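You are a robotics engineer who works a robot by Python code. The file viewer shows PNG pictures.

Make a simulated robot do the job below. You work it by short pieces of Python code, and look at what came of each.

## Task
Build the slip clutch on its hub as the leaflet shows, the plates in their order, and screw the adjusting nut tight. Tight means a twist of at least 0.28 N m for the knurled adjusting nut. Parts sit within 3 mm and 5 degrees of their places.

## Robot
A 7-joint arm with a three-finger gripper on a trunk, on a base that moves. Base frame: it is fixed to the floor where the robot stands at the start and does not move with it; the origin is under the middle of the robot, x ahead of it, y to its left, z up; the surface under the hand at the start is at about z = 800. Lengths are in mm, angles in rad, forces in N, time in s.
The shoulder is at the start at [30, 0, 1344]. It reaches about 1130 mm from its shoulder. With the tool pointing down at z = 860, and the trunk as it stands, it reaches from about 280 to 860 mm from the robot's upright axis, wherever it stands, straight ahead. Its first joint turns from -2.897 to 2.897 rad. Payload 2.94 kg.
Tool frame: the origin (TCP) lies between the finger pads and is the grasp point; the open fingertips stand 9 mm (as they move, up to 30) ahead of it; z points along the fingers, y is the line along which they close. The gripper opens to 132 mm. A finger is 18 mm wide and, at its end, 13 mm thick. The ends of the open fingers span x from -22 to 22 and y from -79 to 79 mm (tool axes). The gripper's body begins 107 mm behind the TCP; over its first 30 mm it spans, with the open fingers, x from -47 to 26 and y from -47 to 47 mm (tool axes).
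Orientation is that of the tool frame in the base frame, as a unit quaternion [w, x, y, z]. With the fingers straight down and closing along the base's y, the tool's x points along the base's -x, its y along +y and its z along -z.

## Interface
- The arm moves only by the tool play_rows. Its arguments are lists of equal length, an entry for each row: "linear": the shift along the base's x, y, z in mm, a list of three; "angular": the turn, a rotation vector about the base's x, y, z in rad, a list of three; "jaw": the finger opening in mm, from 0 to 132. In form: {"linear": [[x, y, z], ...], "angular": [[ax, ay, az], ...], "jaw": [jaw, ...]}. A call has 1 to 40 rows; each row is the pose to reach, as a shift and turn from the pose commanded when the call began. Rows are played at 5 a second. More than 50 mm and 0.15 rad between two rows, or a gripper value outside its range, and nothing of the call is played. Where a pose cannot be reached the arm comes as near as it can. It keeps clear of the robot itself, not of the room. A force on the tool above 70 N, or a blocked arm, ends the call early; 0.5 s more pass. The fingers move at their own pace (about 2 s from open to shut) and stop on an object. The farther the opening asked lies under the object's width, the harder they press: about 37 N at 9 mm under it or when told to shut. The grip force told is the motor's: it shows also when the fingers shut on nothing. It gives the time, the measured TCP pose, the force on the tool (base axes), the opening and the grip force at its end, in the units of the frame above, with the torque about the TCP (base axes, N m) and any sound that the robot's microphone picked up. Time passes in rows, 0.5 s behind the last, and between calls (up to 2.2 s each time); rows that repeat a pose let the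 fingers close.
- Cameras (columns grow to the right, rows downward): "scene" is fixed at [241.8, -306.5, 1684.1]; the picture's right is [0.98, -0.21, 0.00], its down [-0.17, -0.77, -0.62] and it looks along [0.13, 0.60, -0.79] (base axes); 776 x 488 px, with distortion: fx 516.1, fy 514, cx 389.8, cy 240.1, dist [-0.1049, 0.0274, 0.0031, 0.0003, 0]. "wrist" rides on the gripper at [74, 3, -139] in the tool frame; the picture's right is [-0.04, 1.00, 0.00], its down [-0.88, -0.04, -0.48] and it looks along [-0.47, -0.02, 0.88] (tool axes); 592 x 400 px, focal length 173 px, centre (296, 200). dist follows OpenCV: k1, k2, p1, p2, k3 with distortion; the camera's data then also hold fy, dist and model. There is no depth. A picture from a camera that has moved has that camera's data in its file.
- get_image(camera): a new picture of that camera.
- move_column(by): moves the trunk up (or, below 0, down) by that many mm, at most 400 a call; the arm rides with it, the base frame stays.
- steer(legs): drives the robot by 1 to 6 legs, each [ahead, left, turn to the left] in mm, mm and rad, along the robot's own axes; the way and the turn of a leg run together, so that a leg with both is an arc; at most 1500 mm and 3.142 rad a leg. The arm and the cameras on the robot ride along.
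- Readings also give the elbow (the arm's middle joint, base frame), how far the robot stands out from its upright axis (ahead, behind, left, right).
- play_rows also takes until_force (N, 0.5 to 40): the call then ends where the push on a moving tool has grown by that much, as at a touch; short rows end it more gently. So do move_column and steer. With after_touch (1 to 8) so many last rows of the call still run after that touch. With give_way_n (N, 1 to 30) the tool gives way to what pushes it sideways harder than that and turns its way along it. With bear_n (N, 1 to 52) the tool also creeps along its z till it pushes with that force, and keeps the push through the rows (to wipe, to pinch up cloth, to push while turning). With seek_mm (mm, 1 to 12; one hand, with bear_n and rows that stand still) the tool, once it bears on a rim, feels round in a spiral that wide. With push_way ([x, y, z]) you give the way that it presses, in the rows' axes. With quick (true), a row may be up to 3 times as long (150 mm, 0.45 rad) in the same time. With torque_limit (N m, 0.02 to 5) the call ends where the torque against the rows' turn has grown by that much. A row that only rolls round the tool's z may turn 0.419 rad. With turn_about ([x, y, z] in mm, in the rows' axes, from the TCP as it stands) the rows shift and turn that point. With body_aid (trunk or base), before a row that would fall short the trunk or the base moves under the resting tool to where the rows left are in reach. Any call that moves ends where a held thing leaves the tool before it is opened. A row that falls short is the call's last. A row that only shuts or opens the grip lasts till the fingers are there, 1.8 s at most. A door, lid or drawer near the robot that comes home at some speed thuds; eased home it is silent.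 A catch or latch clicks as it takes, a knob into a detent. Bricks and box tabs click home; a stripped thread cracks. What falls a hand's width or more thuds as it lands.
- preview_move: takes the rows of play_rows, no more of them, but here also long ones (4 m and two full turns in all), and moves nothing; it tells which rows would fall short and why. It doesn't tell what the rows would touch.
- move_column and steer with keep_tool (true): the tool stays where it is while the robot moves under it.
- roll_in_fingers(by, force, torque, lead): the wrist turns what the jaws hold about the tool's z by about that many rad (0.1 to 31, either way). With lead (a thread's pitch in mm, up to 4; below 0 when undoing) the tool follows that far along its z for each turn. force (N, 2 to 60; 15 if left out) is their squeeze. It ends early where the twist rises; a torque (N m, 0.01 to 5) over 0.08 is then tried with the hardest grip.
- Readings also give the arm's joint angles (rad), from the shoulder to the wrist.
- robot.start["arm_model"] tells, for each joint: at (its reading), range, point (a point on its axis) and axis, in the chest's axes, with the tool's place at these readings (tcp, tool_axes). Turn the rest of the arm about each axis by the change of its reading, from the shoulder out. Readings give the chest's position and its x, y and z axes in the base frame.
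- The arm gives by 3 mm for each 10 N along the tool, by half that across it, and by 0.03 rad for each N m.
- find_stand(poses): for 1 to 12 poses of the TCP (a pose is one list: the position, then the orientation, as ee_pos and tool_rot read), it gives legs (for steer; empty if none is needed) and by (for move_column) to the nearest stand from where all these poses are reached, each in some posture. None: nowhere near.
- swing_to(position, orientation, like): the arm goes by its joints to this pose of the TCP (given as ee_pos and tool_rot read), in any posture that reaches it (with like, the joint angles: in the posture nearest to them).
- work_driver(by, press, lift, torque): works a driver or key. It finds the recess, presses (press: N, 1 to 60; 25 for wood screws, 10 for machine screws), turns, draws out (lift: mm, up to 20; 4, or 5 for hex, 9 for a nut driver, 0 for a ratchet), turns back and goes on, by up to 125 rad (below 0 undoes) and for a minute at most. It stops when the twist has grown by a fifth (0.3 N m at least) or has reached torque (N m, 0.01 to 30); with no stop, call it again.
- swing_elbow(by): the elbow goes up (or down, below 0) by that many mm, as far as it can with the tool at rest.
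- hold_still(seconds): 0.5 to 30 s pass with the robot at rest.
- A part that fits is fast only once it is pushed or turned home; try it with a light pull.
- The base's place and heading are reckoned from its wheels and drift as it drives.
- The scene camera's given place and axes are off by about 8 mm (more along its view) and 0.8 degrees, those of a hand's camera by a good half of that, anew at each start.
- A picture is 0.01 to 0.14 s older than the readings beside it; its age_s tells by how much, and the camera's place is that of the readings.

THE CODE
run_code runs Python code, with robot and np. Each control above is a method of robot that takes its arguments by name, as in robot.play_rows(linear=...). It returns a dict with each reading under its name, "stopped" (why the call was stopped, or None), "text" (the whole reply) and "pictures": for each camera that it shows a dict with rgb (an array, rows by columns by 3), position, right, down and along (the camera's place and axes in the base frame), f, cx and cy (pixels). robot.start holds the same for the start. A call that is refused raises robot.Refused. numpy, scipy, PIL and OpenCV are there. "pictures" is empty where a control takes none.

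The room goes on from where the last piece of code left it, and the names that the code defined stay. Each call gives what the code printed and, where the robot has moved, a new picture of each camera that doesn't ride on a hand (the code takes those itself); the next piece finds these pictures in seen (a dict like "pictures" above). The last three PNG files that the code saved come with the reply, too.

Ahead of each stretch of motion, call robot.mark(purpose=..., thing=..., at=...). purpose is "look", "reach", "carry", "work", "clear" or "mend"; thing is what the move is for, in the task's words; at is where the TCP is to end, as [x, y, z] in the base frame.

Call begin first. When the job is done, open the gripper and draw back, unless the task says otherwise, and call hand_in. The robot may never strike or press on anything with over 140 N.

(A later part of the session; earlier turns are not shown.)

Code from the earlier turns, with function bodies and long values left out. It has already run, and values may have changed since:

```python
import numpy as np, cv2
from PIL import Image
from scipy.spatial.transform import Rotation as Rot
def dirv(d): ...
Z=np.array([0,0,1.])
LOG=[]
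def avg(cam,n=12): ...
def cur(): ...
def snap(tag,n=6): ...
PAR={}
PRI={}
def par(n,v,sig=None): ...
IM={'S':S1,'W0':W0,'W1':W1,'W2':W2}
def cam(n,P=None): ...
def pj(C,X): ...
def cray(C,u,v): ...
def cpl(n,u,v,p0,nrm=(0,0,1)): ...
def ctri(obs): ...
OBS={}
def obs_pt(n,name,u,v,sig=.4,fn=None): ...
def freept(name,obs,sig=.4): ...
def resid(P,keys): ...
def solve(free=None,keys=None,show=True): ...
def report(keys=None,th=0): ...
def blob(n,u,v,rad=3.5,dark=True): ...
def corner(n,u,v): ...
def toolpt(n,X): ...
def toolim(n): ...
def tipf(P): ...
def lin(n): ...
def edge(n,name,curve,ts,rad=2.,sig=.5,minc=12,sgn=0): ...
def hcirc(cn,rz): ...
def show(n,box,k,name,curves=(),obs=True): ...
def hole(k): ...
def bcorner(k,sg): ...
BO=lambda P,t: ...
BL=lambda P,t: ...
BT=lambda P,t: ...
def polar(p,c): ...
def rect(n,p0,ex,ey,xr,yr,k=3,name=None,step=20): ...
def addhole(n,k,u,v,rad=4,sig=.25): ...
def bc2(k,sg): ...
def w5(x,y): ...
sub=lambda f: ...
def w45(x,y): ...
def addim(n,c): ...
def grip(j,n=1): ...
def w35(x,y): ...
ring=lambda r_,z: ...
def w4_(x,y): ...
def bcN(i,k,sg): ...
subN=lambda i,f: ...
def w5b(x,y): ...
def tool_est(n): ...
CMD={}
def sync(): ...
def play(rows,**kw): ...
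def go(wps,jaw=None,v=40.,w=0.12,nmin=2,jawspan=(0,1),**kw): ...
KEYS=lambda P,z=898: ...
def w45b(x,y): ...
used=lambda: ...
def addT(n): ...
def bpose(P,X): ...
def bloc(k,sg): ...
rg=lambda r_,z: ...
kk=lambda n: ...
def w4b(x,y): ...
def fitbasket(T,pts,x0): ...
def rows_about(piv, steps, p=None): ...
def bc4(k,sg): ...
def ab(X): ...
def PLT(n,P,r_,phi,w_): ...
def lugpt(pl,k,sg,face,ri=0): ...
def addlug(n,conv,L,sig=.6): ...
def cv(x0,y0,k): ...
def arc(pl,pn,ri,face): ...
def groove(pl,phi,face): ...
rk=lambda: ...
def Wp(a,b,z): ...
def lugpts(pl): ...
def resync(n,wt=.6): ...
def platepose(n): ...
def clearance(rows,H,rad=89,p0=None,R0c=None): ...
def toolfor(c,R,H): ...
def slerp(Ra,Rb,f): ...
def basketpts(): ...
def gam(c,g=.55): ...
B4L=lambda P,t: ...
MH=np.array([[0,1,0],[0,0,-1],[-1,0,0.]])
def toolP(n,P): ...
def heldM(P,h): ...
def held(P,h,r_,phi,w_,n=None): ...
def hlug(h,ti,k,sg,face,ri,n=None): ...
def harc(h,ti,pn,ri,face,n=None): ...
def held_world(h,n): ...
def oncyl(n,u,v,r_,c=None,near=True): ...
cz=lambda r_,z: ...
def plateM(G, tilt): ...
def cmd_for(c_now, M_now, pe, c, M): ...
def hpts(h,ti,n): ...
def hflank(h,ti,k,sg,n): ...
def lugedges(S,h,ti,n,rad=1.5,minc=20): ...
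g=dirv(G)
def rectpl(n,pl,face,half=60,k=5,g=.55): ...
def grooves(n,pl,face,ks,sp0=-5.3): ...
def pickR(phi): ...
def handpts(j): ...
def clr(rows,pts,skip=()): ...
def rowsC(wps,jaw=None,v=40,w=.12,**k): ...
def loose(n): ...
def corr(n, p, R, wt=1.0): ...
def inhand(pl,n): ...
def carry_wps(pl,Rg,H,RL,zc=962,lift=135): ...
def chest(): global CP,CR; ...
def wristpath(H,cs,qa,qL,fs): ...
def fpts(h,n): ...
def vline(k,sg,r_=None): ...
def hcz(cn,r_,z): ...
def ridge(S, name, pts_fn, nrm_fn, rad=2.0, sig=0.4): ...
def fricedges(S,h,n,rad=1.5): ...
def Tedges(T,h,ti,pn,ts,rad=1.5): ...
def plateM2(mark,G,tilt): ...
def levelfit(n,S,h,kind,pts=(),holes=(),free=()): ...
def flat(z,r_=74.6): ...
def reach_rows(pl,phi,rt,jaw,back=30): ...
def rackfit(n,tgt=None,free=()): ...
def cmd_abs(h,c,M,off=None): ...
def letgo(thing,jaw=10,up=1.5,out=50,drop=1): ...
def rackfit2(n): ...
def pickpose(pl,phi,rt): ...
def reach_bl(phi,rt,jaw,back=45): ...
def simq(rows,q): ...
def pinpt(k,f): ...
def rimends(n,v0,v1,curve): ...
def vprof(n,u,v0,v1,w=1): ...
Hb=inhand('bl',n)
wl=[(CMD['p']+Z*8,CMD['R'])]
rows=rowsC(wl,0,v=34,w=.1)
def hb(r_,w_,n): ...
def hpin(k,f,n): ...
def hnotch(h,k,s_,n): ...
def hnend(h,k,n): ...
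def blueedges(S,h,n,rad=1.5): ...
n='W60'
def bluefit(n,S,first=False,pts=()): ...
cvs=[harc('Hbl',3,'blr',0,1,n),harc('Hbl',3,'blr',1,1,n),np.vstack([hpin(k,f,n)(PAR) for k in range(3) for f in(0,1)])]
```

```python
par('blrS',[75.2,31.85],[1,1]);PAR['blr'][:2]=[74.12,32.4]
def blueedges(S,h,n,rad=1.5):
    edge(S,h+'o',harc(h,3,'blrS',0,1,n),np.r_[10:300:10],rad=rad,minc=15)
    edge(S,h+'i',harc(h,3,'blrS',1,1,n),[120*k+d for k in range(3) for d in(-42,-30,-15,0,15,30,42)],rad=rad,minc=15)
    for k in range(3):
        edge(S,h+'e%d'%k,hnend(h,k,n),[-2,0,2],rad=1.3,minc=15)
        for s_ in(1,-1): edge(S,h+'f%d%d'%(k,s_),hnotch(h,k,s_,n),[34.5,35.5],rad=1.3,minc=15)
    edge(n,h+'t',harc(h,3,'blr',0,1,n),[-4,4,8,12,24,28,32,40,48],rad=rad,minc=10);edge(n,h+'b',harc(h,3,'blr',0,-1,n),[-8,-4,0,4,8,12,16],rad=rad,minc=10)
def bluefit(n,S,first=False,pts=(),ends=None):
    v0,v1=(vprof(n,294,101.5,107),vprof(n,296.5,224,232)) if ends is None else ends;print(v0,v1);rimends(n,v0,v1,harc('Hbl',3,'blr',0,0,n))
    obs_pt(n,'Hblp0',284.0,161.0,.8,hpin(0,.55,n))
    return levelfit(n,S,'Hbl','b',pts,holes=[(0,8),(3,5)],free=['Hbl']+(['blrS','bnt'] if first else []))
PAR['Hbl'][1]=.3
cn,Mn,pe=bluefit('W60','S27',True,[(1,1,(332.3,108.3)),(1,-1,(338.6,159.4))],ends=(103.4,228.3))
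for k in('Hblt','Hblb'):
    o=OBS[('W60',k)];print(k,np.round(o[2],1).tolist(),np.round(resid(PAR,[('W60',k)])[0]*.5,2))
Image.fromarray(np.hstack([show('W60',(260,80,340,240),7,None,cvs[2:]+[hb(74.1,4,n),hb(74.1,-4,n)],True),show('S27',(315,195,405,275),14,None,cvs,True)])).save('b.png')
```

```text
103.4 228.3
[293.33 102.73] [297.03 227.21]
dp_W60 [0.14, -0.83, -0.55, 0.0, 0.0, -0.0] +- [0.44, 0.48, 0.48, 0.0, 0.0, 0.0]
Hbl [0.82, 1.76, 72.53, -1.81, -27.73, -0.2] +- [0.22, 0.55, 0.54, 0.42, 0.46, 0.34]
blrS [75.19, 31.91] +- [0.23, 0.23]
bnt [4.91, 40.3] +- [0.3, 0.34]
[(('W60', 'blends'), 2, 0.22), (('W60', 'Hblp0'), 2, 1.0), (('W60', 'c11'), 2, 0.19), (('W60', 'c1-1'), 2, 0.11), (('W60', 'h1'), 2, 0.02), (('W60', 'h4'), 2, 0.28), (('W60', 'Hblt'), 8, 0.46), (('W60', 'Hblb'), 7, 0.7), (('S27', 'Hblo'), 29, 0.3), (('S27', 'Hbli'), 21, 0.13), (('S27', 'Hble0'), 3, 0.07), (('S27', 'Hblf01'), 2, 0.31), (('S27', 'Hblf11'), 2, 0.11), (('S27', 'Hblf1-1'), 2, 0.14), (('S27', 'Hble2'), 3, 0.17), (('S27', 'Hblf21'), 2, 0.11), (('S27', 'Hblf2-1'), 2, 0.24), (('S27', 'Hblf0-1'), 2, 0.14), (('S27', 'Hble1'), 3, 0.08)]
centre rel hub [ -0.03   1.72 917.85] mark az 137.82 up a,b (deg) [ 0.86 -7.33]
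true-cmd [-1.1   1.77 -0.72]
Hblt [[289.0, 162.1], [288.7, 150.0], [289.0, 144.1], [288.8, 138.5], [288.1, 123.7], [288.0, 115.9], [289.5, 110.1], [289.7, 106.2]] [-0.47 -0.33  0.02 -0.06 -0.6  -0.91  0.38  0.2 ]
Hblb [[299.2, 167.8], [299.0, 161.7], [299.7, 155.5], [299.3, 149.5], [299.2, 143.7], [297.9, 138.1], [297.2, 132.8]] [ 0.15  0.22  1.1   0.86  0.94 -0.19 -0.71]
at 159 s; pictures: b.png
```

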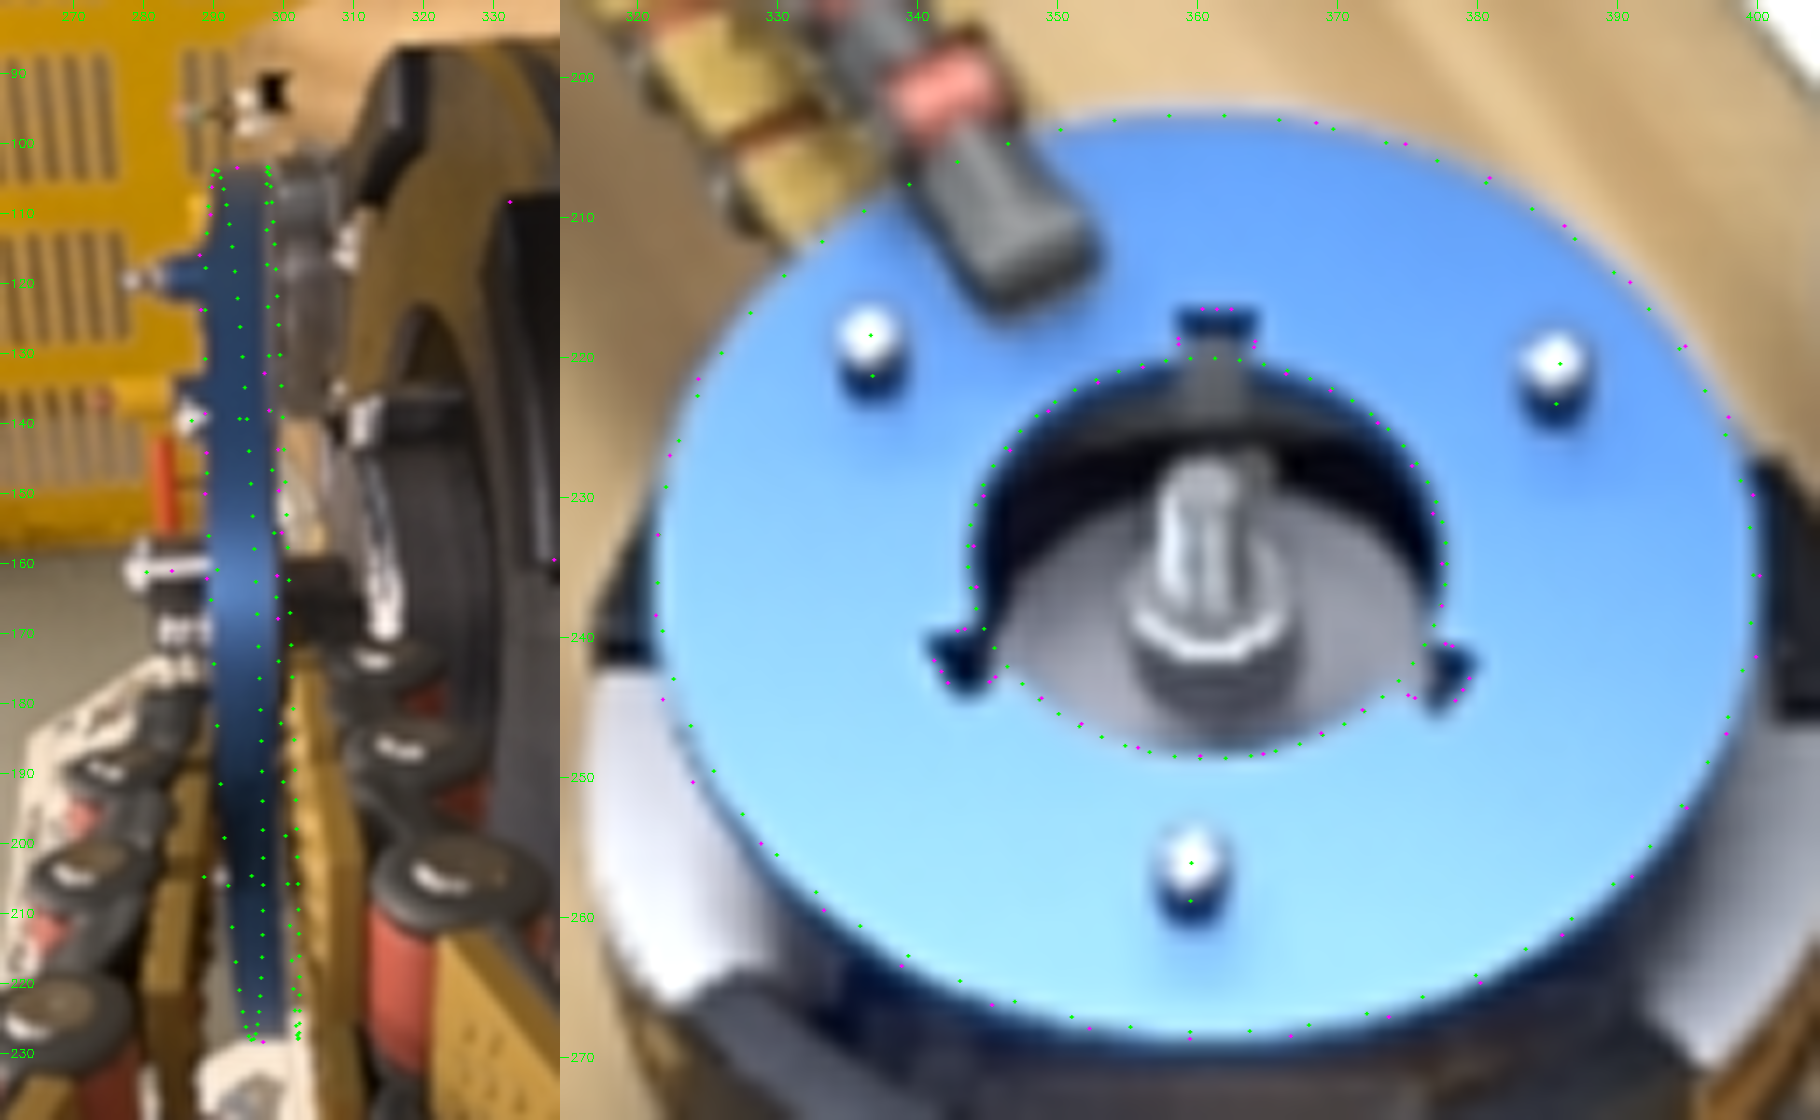

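```python
n='W60';ts=np.arange(-80,60,8.);print(np.c_[ts,np.round(pj(cam(n),harc('Hbl',3,'blr',0,1,n)(PAR,ts)),1),np.round(pj(cam(n),harc('Hbl',3,'blr',0,-1,n)(PAR,ts)),1)])
def blueedges(S,h,n,rad=1.5):
    edge(S,h+'o',harc(h,3,'blrS',0,1,n),np.r_[10:300:10],rad=rad,minc=15)
    edge(S,h+'i',harc(h,3,'blrS',1,1,n),[120*k+d for k in range(3) for d in(-42,-30,-15,0,15,30,42)],rad=rad,minc=15)
    for k in range(3):
        edge(S,h+'e%d'%k,hnend(h,k,n),[-2,0,2],rad=1.3,minc=15)
        for s_ in(1,-1): edge(S,h+'f%d%d'%(k,s_),hnotch(h,k,s_,n),[34.5,35.5],rad=1.3,minc=15)
    edge(n,h+'t',harc(h,3,'blr',0,1,n),[-72,-64,-56,-48,-4,4,8,12,24,28,40,48],rad=2.2,minc=10);edge(n,h+'b',harc(h,3,'blr',0,-1,n),[-72,-64,-56,-48,-8,-4,0,4,8,20,24,32,40],rad=2.2,minc=8)
PAR['Hbl'][1]=.8;PAR['Hbl'][5]=0;PRI['Hbl']=(np.r_[1.1,.8,71.8,-1.5,-27.1,0],np.array([1.5,1,1,1,2,.3]))
cn,Mn,pe=bluefit('W60','S27',True,[(1,1,(332.3,108.3)),(1,-1,(338.6,159.4))],ends=(103.4,228.3))
for k in('Hblt','Hblb'):
    o=OBS[('W60',k)];print(k,np.round(o[2],1).tolist(),np.round(resid(PAR,[('W60',k)])[0]*.5,2))
```

```text
[[-80.  295.5 228.1 302.  227.9]
 [-72.  295.  227.5 301.9 227.3]
 [-64.  294.4 225.5 301.7 225.4]
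 [-56.  293.8 222.  301.4 221.8]
 [-48.  293.1 216.9 301.1 216.7]
 [-40.  292.4 210.  300.7 209.8]
 [-32.  291.7 201.5 300.3 201.2]
 [-24.  291.  191.5 299.9 191.2]
 [-16.  290.3 180.2 299.5 179.9]
 [ -8.  289.7 168.2 299.  167.8]
 [  0.  289.3 156.  298.6 155.6]
 [  8.  288.9 144.1 298.2 143.7]
 [ 16.  288.8 133.2 297.9 132.8]
 [ 24.  288.7 123.7 297.7 123.2]
 [ 32.  288.9 115.9 297.6 115.5]
 [ 40.  289.1 110.1 297.5 109.6]
 [ 48.  289.5 106.1 297.5 105.7]
 [ 56.  289.9 104.1 297.6 103.6]]
103.4 228.3
[293.35 103.46] [297.75 228.02]
dp_W60 [0.23, -1.0, -0.58, 0.0, 0.0, -0.0] +- [0.43, 0.45, 0.48, 0.0, 0.0, 0.0]
Hbl [0.88, 1.21, 72.57, -1.58, -27.61, 0.16] +- [0.21, 0.37, 0.48, 0.35, 0.44, 0.14]
blrS [75.09, 31.87] +- [0.21, 0.23]
bnt [4.92, 40.26] +- [0.3, 0.34]
[(('W60', 'blends'), 2, 0.25), (('W60', 'Hblp0'), 2, 0.8), (('W60', 'c11'), 2, 0.24), (('W60', 'c1-1'), 2, 0.14), (('W60', 'h1'), 2, 0.04), (('W60', 'h4'), 2, 0.36), (('W60', 'Hblt'), 11, 0.28), (('W60', 'Hblb'), 12, 0.73), (('S27', 'Hblo'), 29, 0.29), (('S27', 'Hbli'), 21, 0.13), (('S27', 'Hble0'), 3, 0.04), (('S27', 'Hblf01'), 2, 0.32), (('S27', 'Hblf11'), 2, 0.09), (('S27', 'Hblf1-1'), 2, 0.14), (('S27', 'Hble2'), 3, 0.15), (('S27', 'Hblf21'), 2, 0.16), (('S27', 'Hblf2-1'), 2, 0.19), (('S27', 'Hblf0-1'), 2, 0.12), (('S27', 'Hble1'), 3, 0.06)]
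centre rel hub [ -0.13   1.42 918.26] mark az 137.66 up a,b (deg) [ 0.46 -7.24]
true-cmd [-1.05  1.57 -0.83]
Hblt [[294.7, 227.3], [293.6, 225.6], [293.2, 222.1], [292.6, 216.9], [289.0, 162.2], [288.7, 150.1], [289.0, 144.2], [288.8, 138.6], [288.1, 123.7], [289.5, 110.1], [289.7, 106.1]] [ 0.41 -0.19 -0.03  0.02 -0.25 -0.17  0.15  0.06 -0.55  0.4   0.22]
Hblb [[300.7, 225.4], [300.3, 221.9], [300.1, 216.8], [299.2, 168.0], [299.0, 161.8], [300.0, 155.7], [299.3, 149.7], [299.2, 143.8], [297.2, 127.9], [297.2, 123.3], [297.1, 115.5], [297.2, 109.6]] [-0.35 -0.51 -0.46  0.39  0.44  1.55  1.    1.08 -0.53 -0.5  -0.42 -0.29]
at 159 s; pictures: none, as the robot has not moved
```

```python
Mt=plateM2(136.86,109.7,8.2)
pc,Rc=cmd_for(cn,Mn,pe,Wp(-.2,-.4,911.5),Mt)
robot.mark(purpose='carry',thing='blue pressure plate',at=(pc-Z*9).tolist())
r=go([(pc,Rc)],jaw=0,v=4,nmin=3)
addim('W61',snap('W61'));loose('W61');addim('S28',avg('scene',8))
n='W61'
print([(k,s_,np.round(pj(cam(n),bc4(k,s_)(PAR))[0],1)) for k in [1] for s_ in(1,-1)])
cn,Mn,pe=bluefit('W61','S28',False,[],ends=(103.4,228.3))
cvs=[harc('Hbl',3,'blr',0,1,n),harc('Hbl',3,'blr',1,1,n),np.vstack([hpin(k,f,n)(PAR) for k in range(3) for f in(0,1)])]
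Image.fromarray(np.hstack([show(n,(270,80,350,240),7,None,cvs[2:]+[basketpts(),KEYS(PAR,900),flat(901,30)],False),show('S28',(315,195,405,275),14,None,cvs,False)])).save('b.png')
```

```text
t 161.2 p [297.0, 359.4, 922.0] F [0.4, -0.7, -8.3] T [0.59, 0.21, -0.01] w 7.9 g 37.2 q [-0.778, 0.773, 0.731, 1.436, -1.121, 1.56, 1.4] stop None
   ["joints allow a turn about the tool's z of: [1.745, -4.363]"]
   meas-cmd [ 0.12 -0.57  0.07] [ 0.18 -0.03  0.05]
[(1, 1, array([327.3, 106.8])), (1, -1, array([334.1, 159.2]))]
103.4 228.3
[293.98 103.37] [298.04 227.95]
dp_W61 [0.09, -0.57, -0.47, 0.0, -0.0, -0.0] +- [0.41, 0.36, 0.54, 0.0, 0.0, 0.0]
Hbl [0.92, 1.18, 72.63, -1.48, -27.53, 0.28] +- [0.14, 0.27, 0.24, 0.25, 0.31, 0.1]
[(('W61', 'blends'), 2, 0.29), (('W61', 'Hblp0'), 2, 0.86), (('W61', 'h1'), 2, 0.02), (('W61', 'h4'), 2, 0.43), (('W61', 'Hblt'), 10, 0.39), (('W61', 'Hblb'), 12, 0.81), (('S28', 'Hblo'), 28, 0.25), (('S28', 'Hbli'), 21, 0.15), (('S28', 'Hble0'), 3, 0.1), (('S28', 'Hblf01'), 2, 0.09), (('S28', 'Hblf0-1'), 2, 0.13), (('S28', 'Hble1'), 3, 0.05), (('S28', 'Hblf11'), 2, 0.03), (('S28', 'Hblf1-1'), 2, 0.03), (('S28', 'Hble2'), 3, 0.07), (('S28', 'Hblf21'), 2, 0.01), (('S28', 'Hblf2-1'), 2, 0.13)]
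centre rel hub [  0.33  -2.46 913.25] mark az 137.01 up a,b (deg) [ 0.04 -7.01]
true-cmd [-0.05 -0.25 -0.5 ]
at 161 s; pictures: scene, b.png
```

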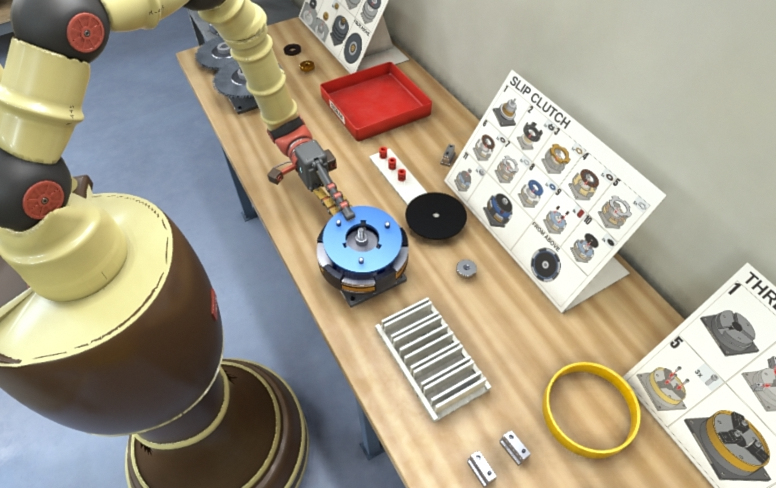

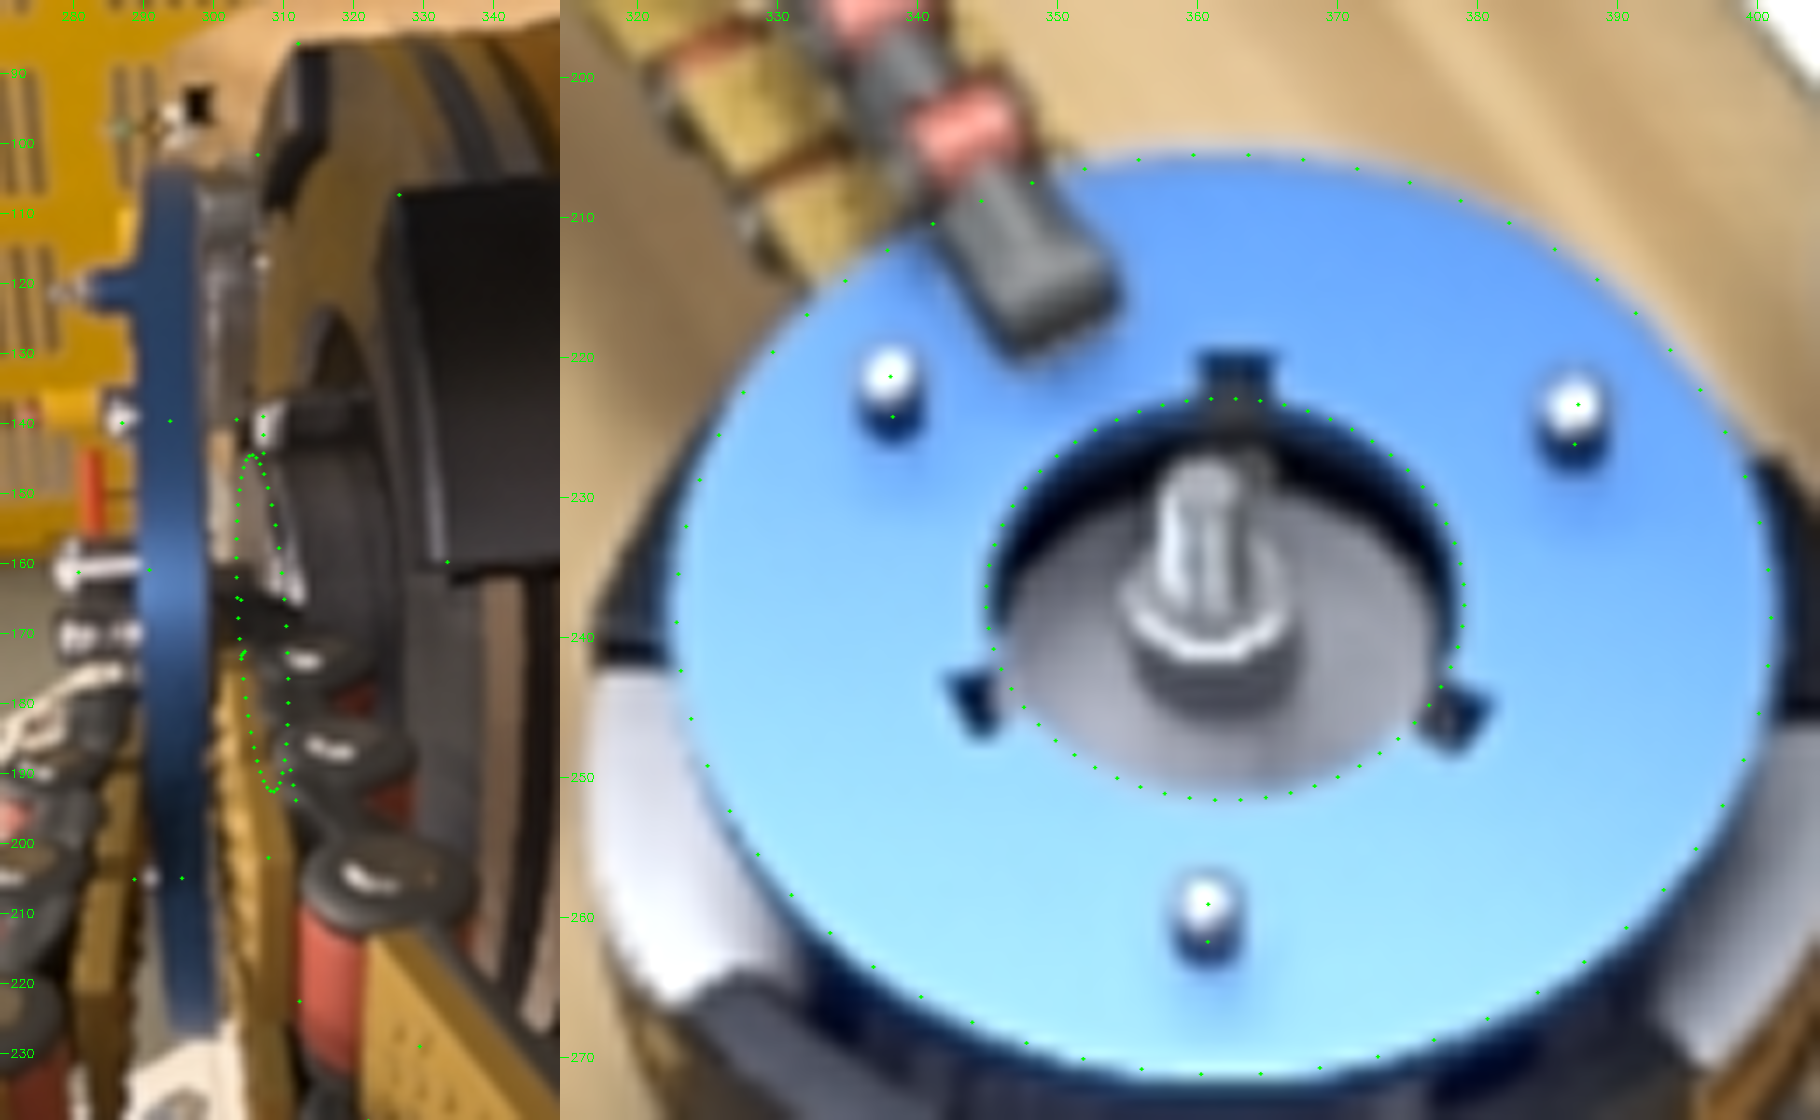

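```python
Mt=plateM2(136.86,109.7,7.9)
w_=[cmd_for(cn,Mn,pe,Wp(-.2,-.9,z),Mt) for z in(911.5,909.5,907.3,905.2,903.2)]
rows=dict(linear=[(p-CMD['p']).tolist() for p,R in w_],angular=[Rot.from_matrix(R@CMD['R'].T).as_rotvec().tolist() for p,R in w_],jaw=[0]*len(w_))
r=play(rows,until_force=6)
n='W62';addim(n,snap(n));loose(n);addim('S29',avg('scene',8))
cn,Mn,pe=bluefit(n,'S29',False,[],ends=(103.4,228.3))
cvs=[harc('Hbl',3,'blr',0,1,n),harc('Hbl',3,'blr',1,1,n),np.vstack([hpin(k,f,n)(PAR) for k in range(3) for f in(0,1)])]
Image.fromarray(np.hstack([show(n,(270,80,350,240),7,None,cvs[2:]+[basketpts(),KEYS(PAR,900),flat(901,30)],False),show('S29',(315,200,405,280),14,None,cvs,False)])).save('b.png')
```

```text
t 162.6 p [296.4, 360.6, 913.4] F [-0.1, 0.2, -8.6] T [0.59, 0.18, 0.0] w 7.9 g 37.4 q [-0.78, 0.789, 0.731, 1.426, -1.115, 1.548, 1.398] stop None
   ["joints allow a turn about the tool's z of: [1.745, -4.363]"]
   meas-cmd [ 0.47 -0.79  0.42] [-0.2  -0.23  0.02]
103.4 228.3
[294.11 103.32] [297.94 227.9 ]
dp_W62 [-0.09, 0.24, 0.72, -0.0, -0.0, -0.0] +- [0.4, 0.36, 0.53, 0.0, 0.0, 0.0]
Hbl [0.98, 1.09, 72.69, -1.39, -27.32, 0.33] +- [0.12, 0.24, 0.2, 0.22, 0.26, 0.09]
[(('W62', 'blends'), 2, 0.35), (('W62', 'Hblp0'), 2, 0.87), (('W62', 'h1'), 2, 0.08), (('W62', 'h4'), 2, 0.46), (('W62', 'Hblt'), 12, 0.62), (('W62', 'Hblb'), 10, 0.87), (('S29', 'Hblo'), 28, 0.33), (('S29', 'Hbli'), 19, 0.47), (('S29', 'Hble0'), 3, 0.05), (('S29', 'Hblf0-1'), 2, 0.1), (('S29', 'Hble1'), 3, 0.21), (('S29', 'Hblf11'), 2, 0.11), (('S29', 'Hblf1-1'), 2, 0.49), (('S29', 'Hble2'), 3, 0.07), (('S29', 'Hblf21'), 2, 0.13), (('S29', 'Hblf2-1'), 2, 0.11), (('S29', 'Hblf01'), 2, 0.74)]
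centre rel hub [ -0.33  -1.14 903.26] mark az 136.77 up a,b (deg) [ 0.33 -7.35]
true-cmd [ 0.01 -0.56 -1.09]
at 163 s; pictures: scene, b.png
```

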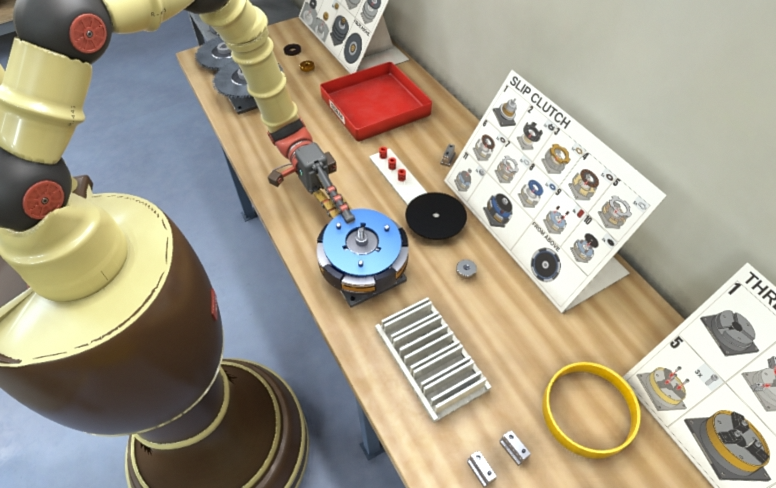

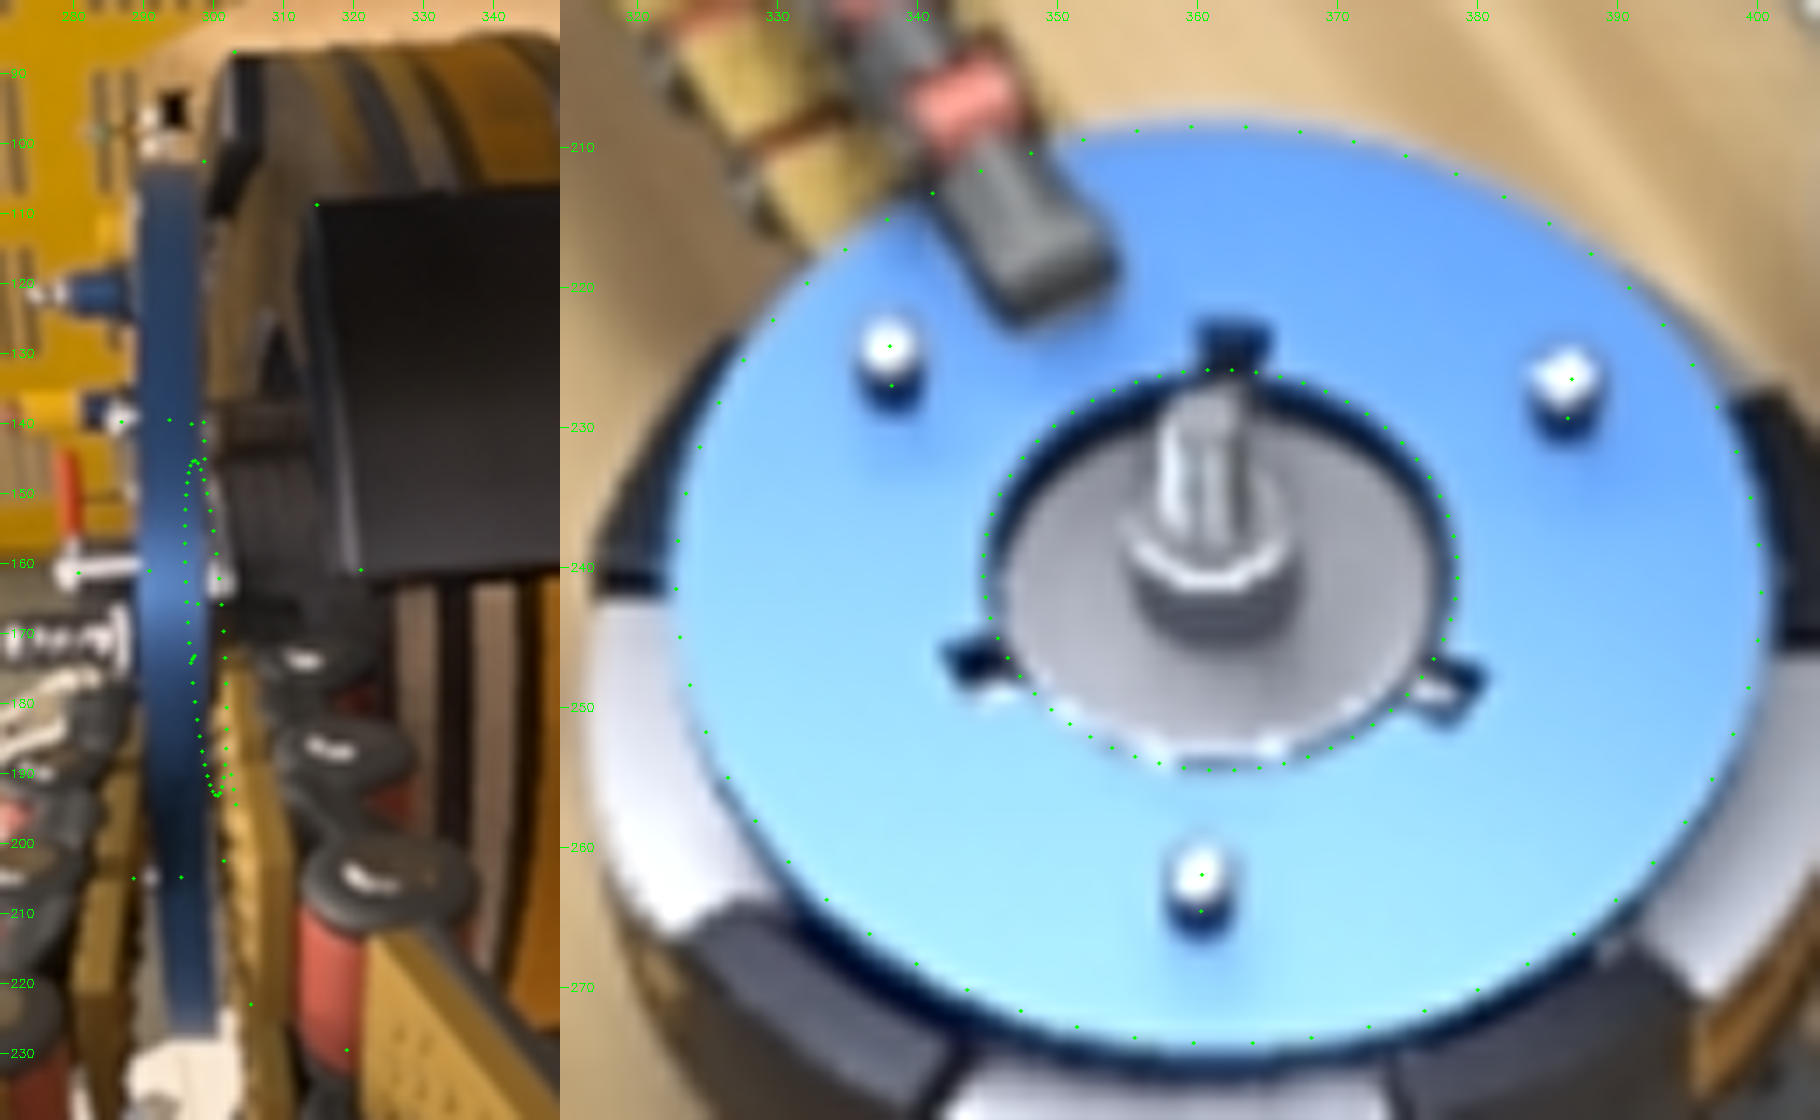

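```python
robot.mark(purpose='clear',thing='blue pressure plate',at=(CMD['p']+g*50).tolist())
ds=[(0,1.7),(0,3.4),(3,3.4),(8,3.2),(14,3),(20,2.8),(25,2.6),(29,2.2),(33,2),(40,3),(50,6)]
r=play(dict(linear=[(g*d_+Z*z).tolist() for d_,z in ds],angular=[[0,0,0]]*len(ds),jaw=[15]*len(ds)))
print(r.get('sound'),[l for l in r['text'].split('\n') if 'sound' in l or 'hear' in l])
n='W63';addim(n,snap(n));loose(n);addim('S30',avg('scene',8))
pins=lambda z:np.array([np.r_[PAR['hub']+54.2*dirv(136.86+120*k)[:2],z] for k in range(3)])
Image.fromarray(np.hstack([show(n,(260,80,380,240),7,None,[basketpts(),flat(895,74.3),flat(887,74.3)],False),show('S30',(315,205,405,285),14,None,[flat(895,75),flat(895,32),pins(905)],False)])).save('b.png')
```

```text
t 165.3 p [278.6, 408.7, 918.3] F [0.1, 0.1, -0.2] T [-0.01, 0.03, 0.02] w 14.9 g 0.1 q [-0.864, 0.803, 0.702, 1.386, -1.031, 1.583, 1.356] stop None
   ["joints allow a turn about the tool's z of: [1.745, -4.363]"]
   meas-cmd [-0.48  0.24 -0.68] [ 0.27 -0.08  0.09]
None []
at 165 s; pictures: scene
```

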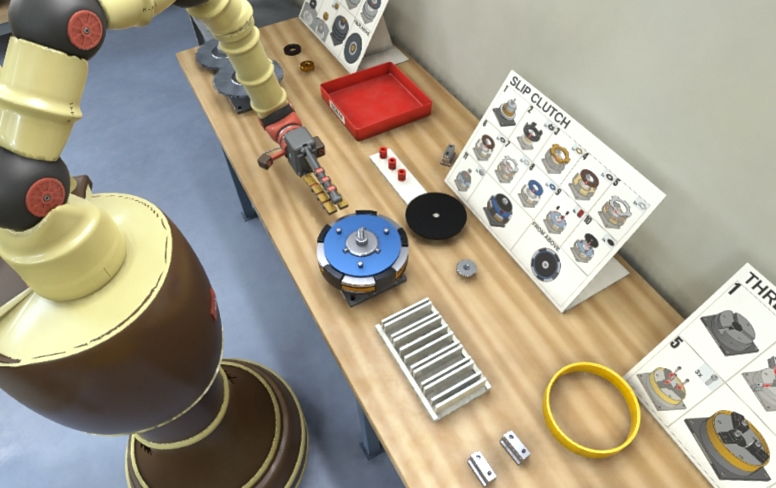

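```python
Image.fromarray(np.hstack([show(n,(260,80,380,240),7,None,[basketpts(),flat(895,74.3),flat(887,74.3)],False),show('S30',(315,205,405,285),14,None,[flat(895,75),flat(895,32),pins(905)],False)])).save('c.png')
print([k for k in IM if k[0]=='W'][:20]);print([c.get('tag') for c in LOG])
```

```text
['W0', 'W1', 'W2', 'W3', 'W4', 'W5', 'W6', 'W7', 'W8', 'W9', 'W10', 'W11', 'W12', 'W13', 'W14', 'W15', 'W16', 'W17', 'W18', 'W19']
['afterdrive', 'overhub', 'overbasket', 'overbasket', 'atbasket', 'basketgripped', 'basketlift', 'baskethang', 'basketdown', 'oversleeve', 'atsleeve', 'sleevegrip', 'sleevelift', 'basketoverhub', 'basketoverbush', 'basketseated', 'basketseated', 'basketlevel', 'basketlevel', 'overgold', 'atgold', 'goldgrip', 'goldcarry', 'goldlevel', 'goldlow', 'goldin', 'goldopen', 'goldout', 'overf1', 'atf1', 'f1grip', 'f1level', 'f1low', 'f1in', 'f1out', 'overs1', 'ats1', 's1grip', 's1low', 's1in', 's1adj', 's1in2', 's1out', 's1in3', 's1out', 'overf2', 'atf2', 'f2grip', 'f2low', 'f2in', 'f2out', 'overs2', 'ats2', 's2grip', 's2low', 's2in', 'W53', 'W53', 'W54', 'W55', 'W56', 'W57', 'W58', 'W59', 'W60', 'W61', 'W62', 'W63']
at 165 s; pictures: none, as the robot has not moved
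```

```python
Image.fromarray(np.hstack([show(n,(260,80,380,240),6,None,[basketpts(),flat(895,74.3),flat(887,74.3)],False),show('S30',(315,205,405,285),12,None,[flat(895,75),flat(895,32),pins(905)],False)])).save('b.png')
show('S30',(440,130,660,310),8,'c.png',[],False);
show('S30',(360,135,490,290),9,'a.png',[],False);
```

```text
at 165 s; pictures: b.png, c.png, a.png
```

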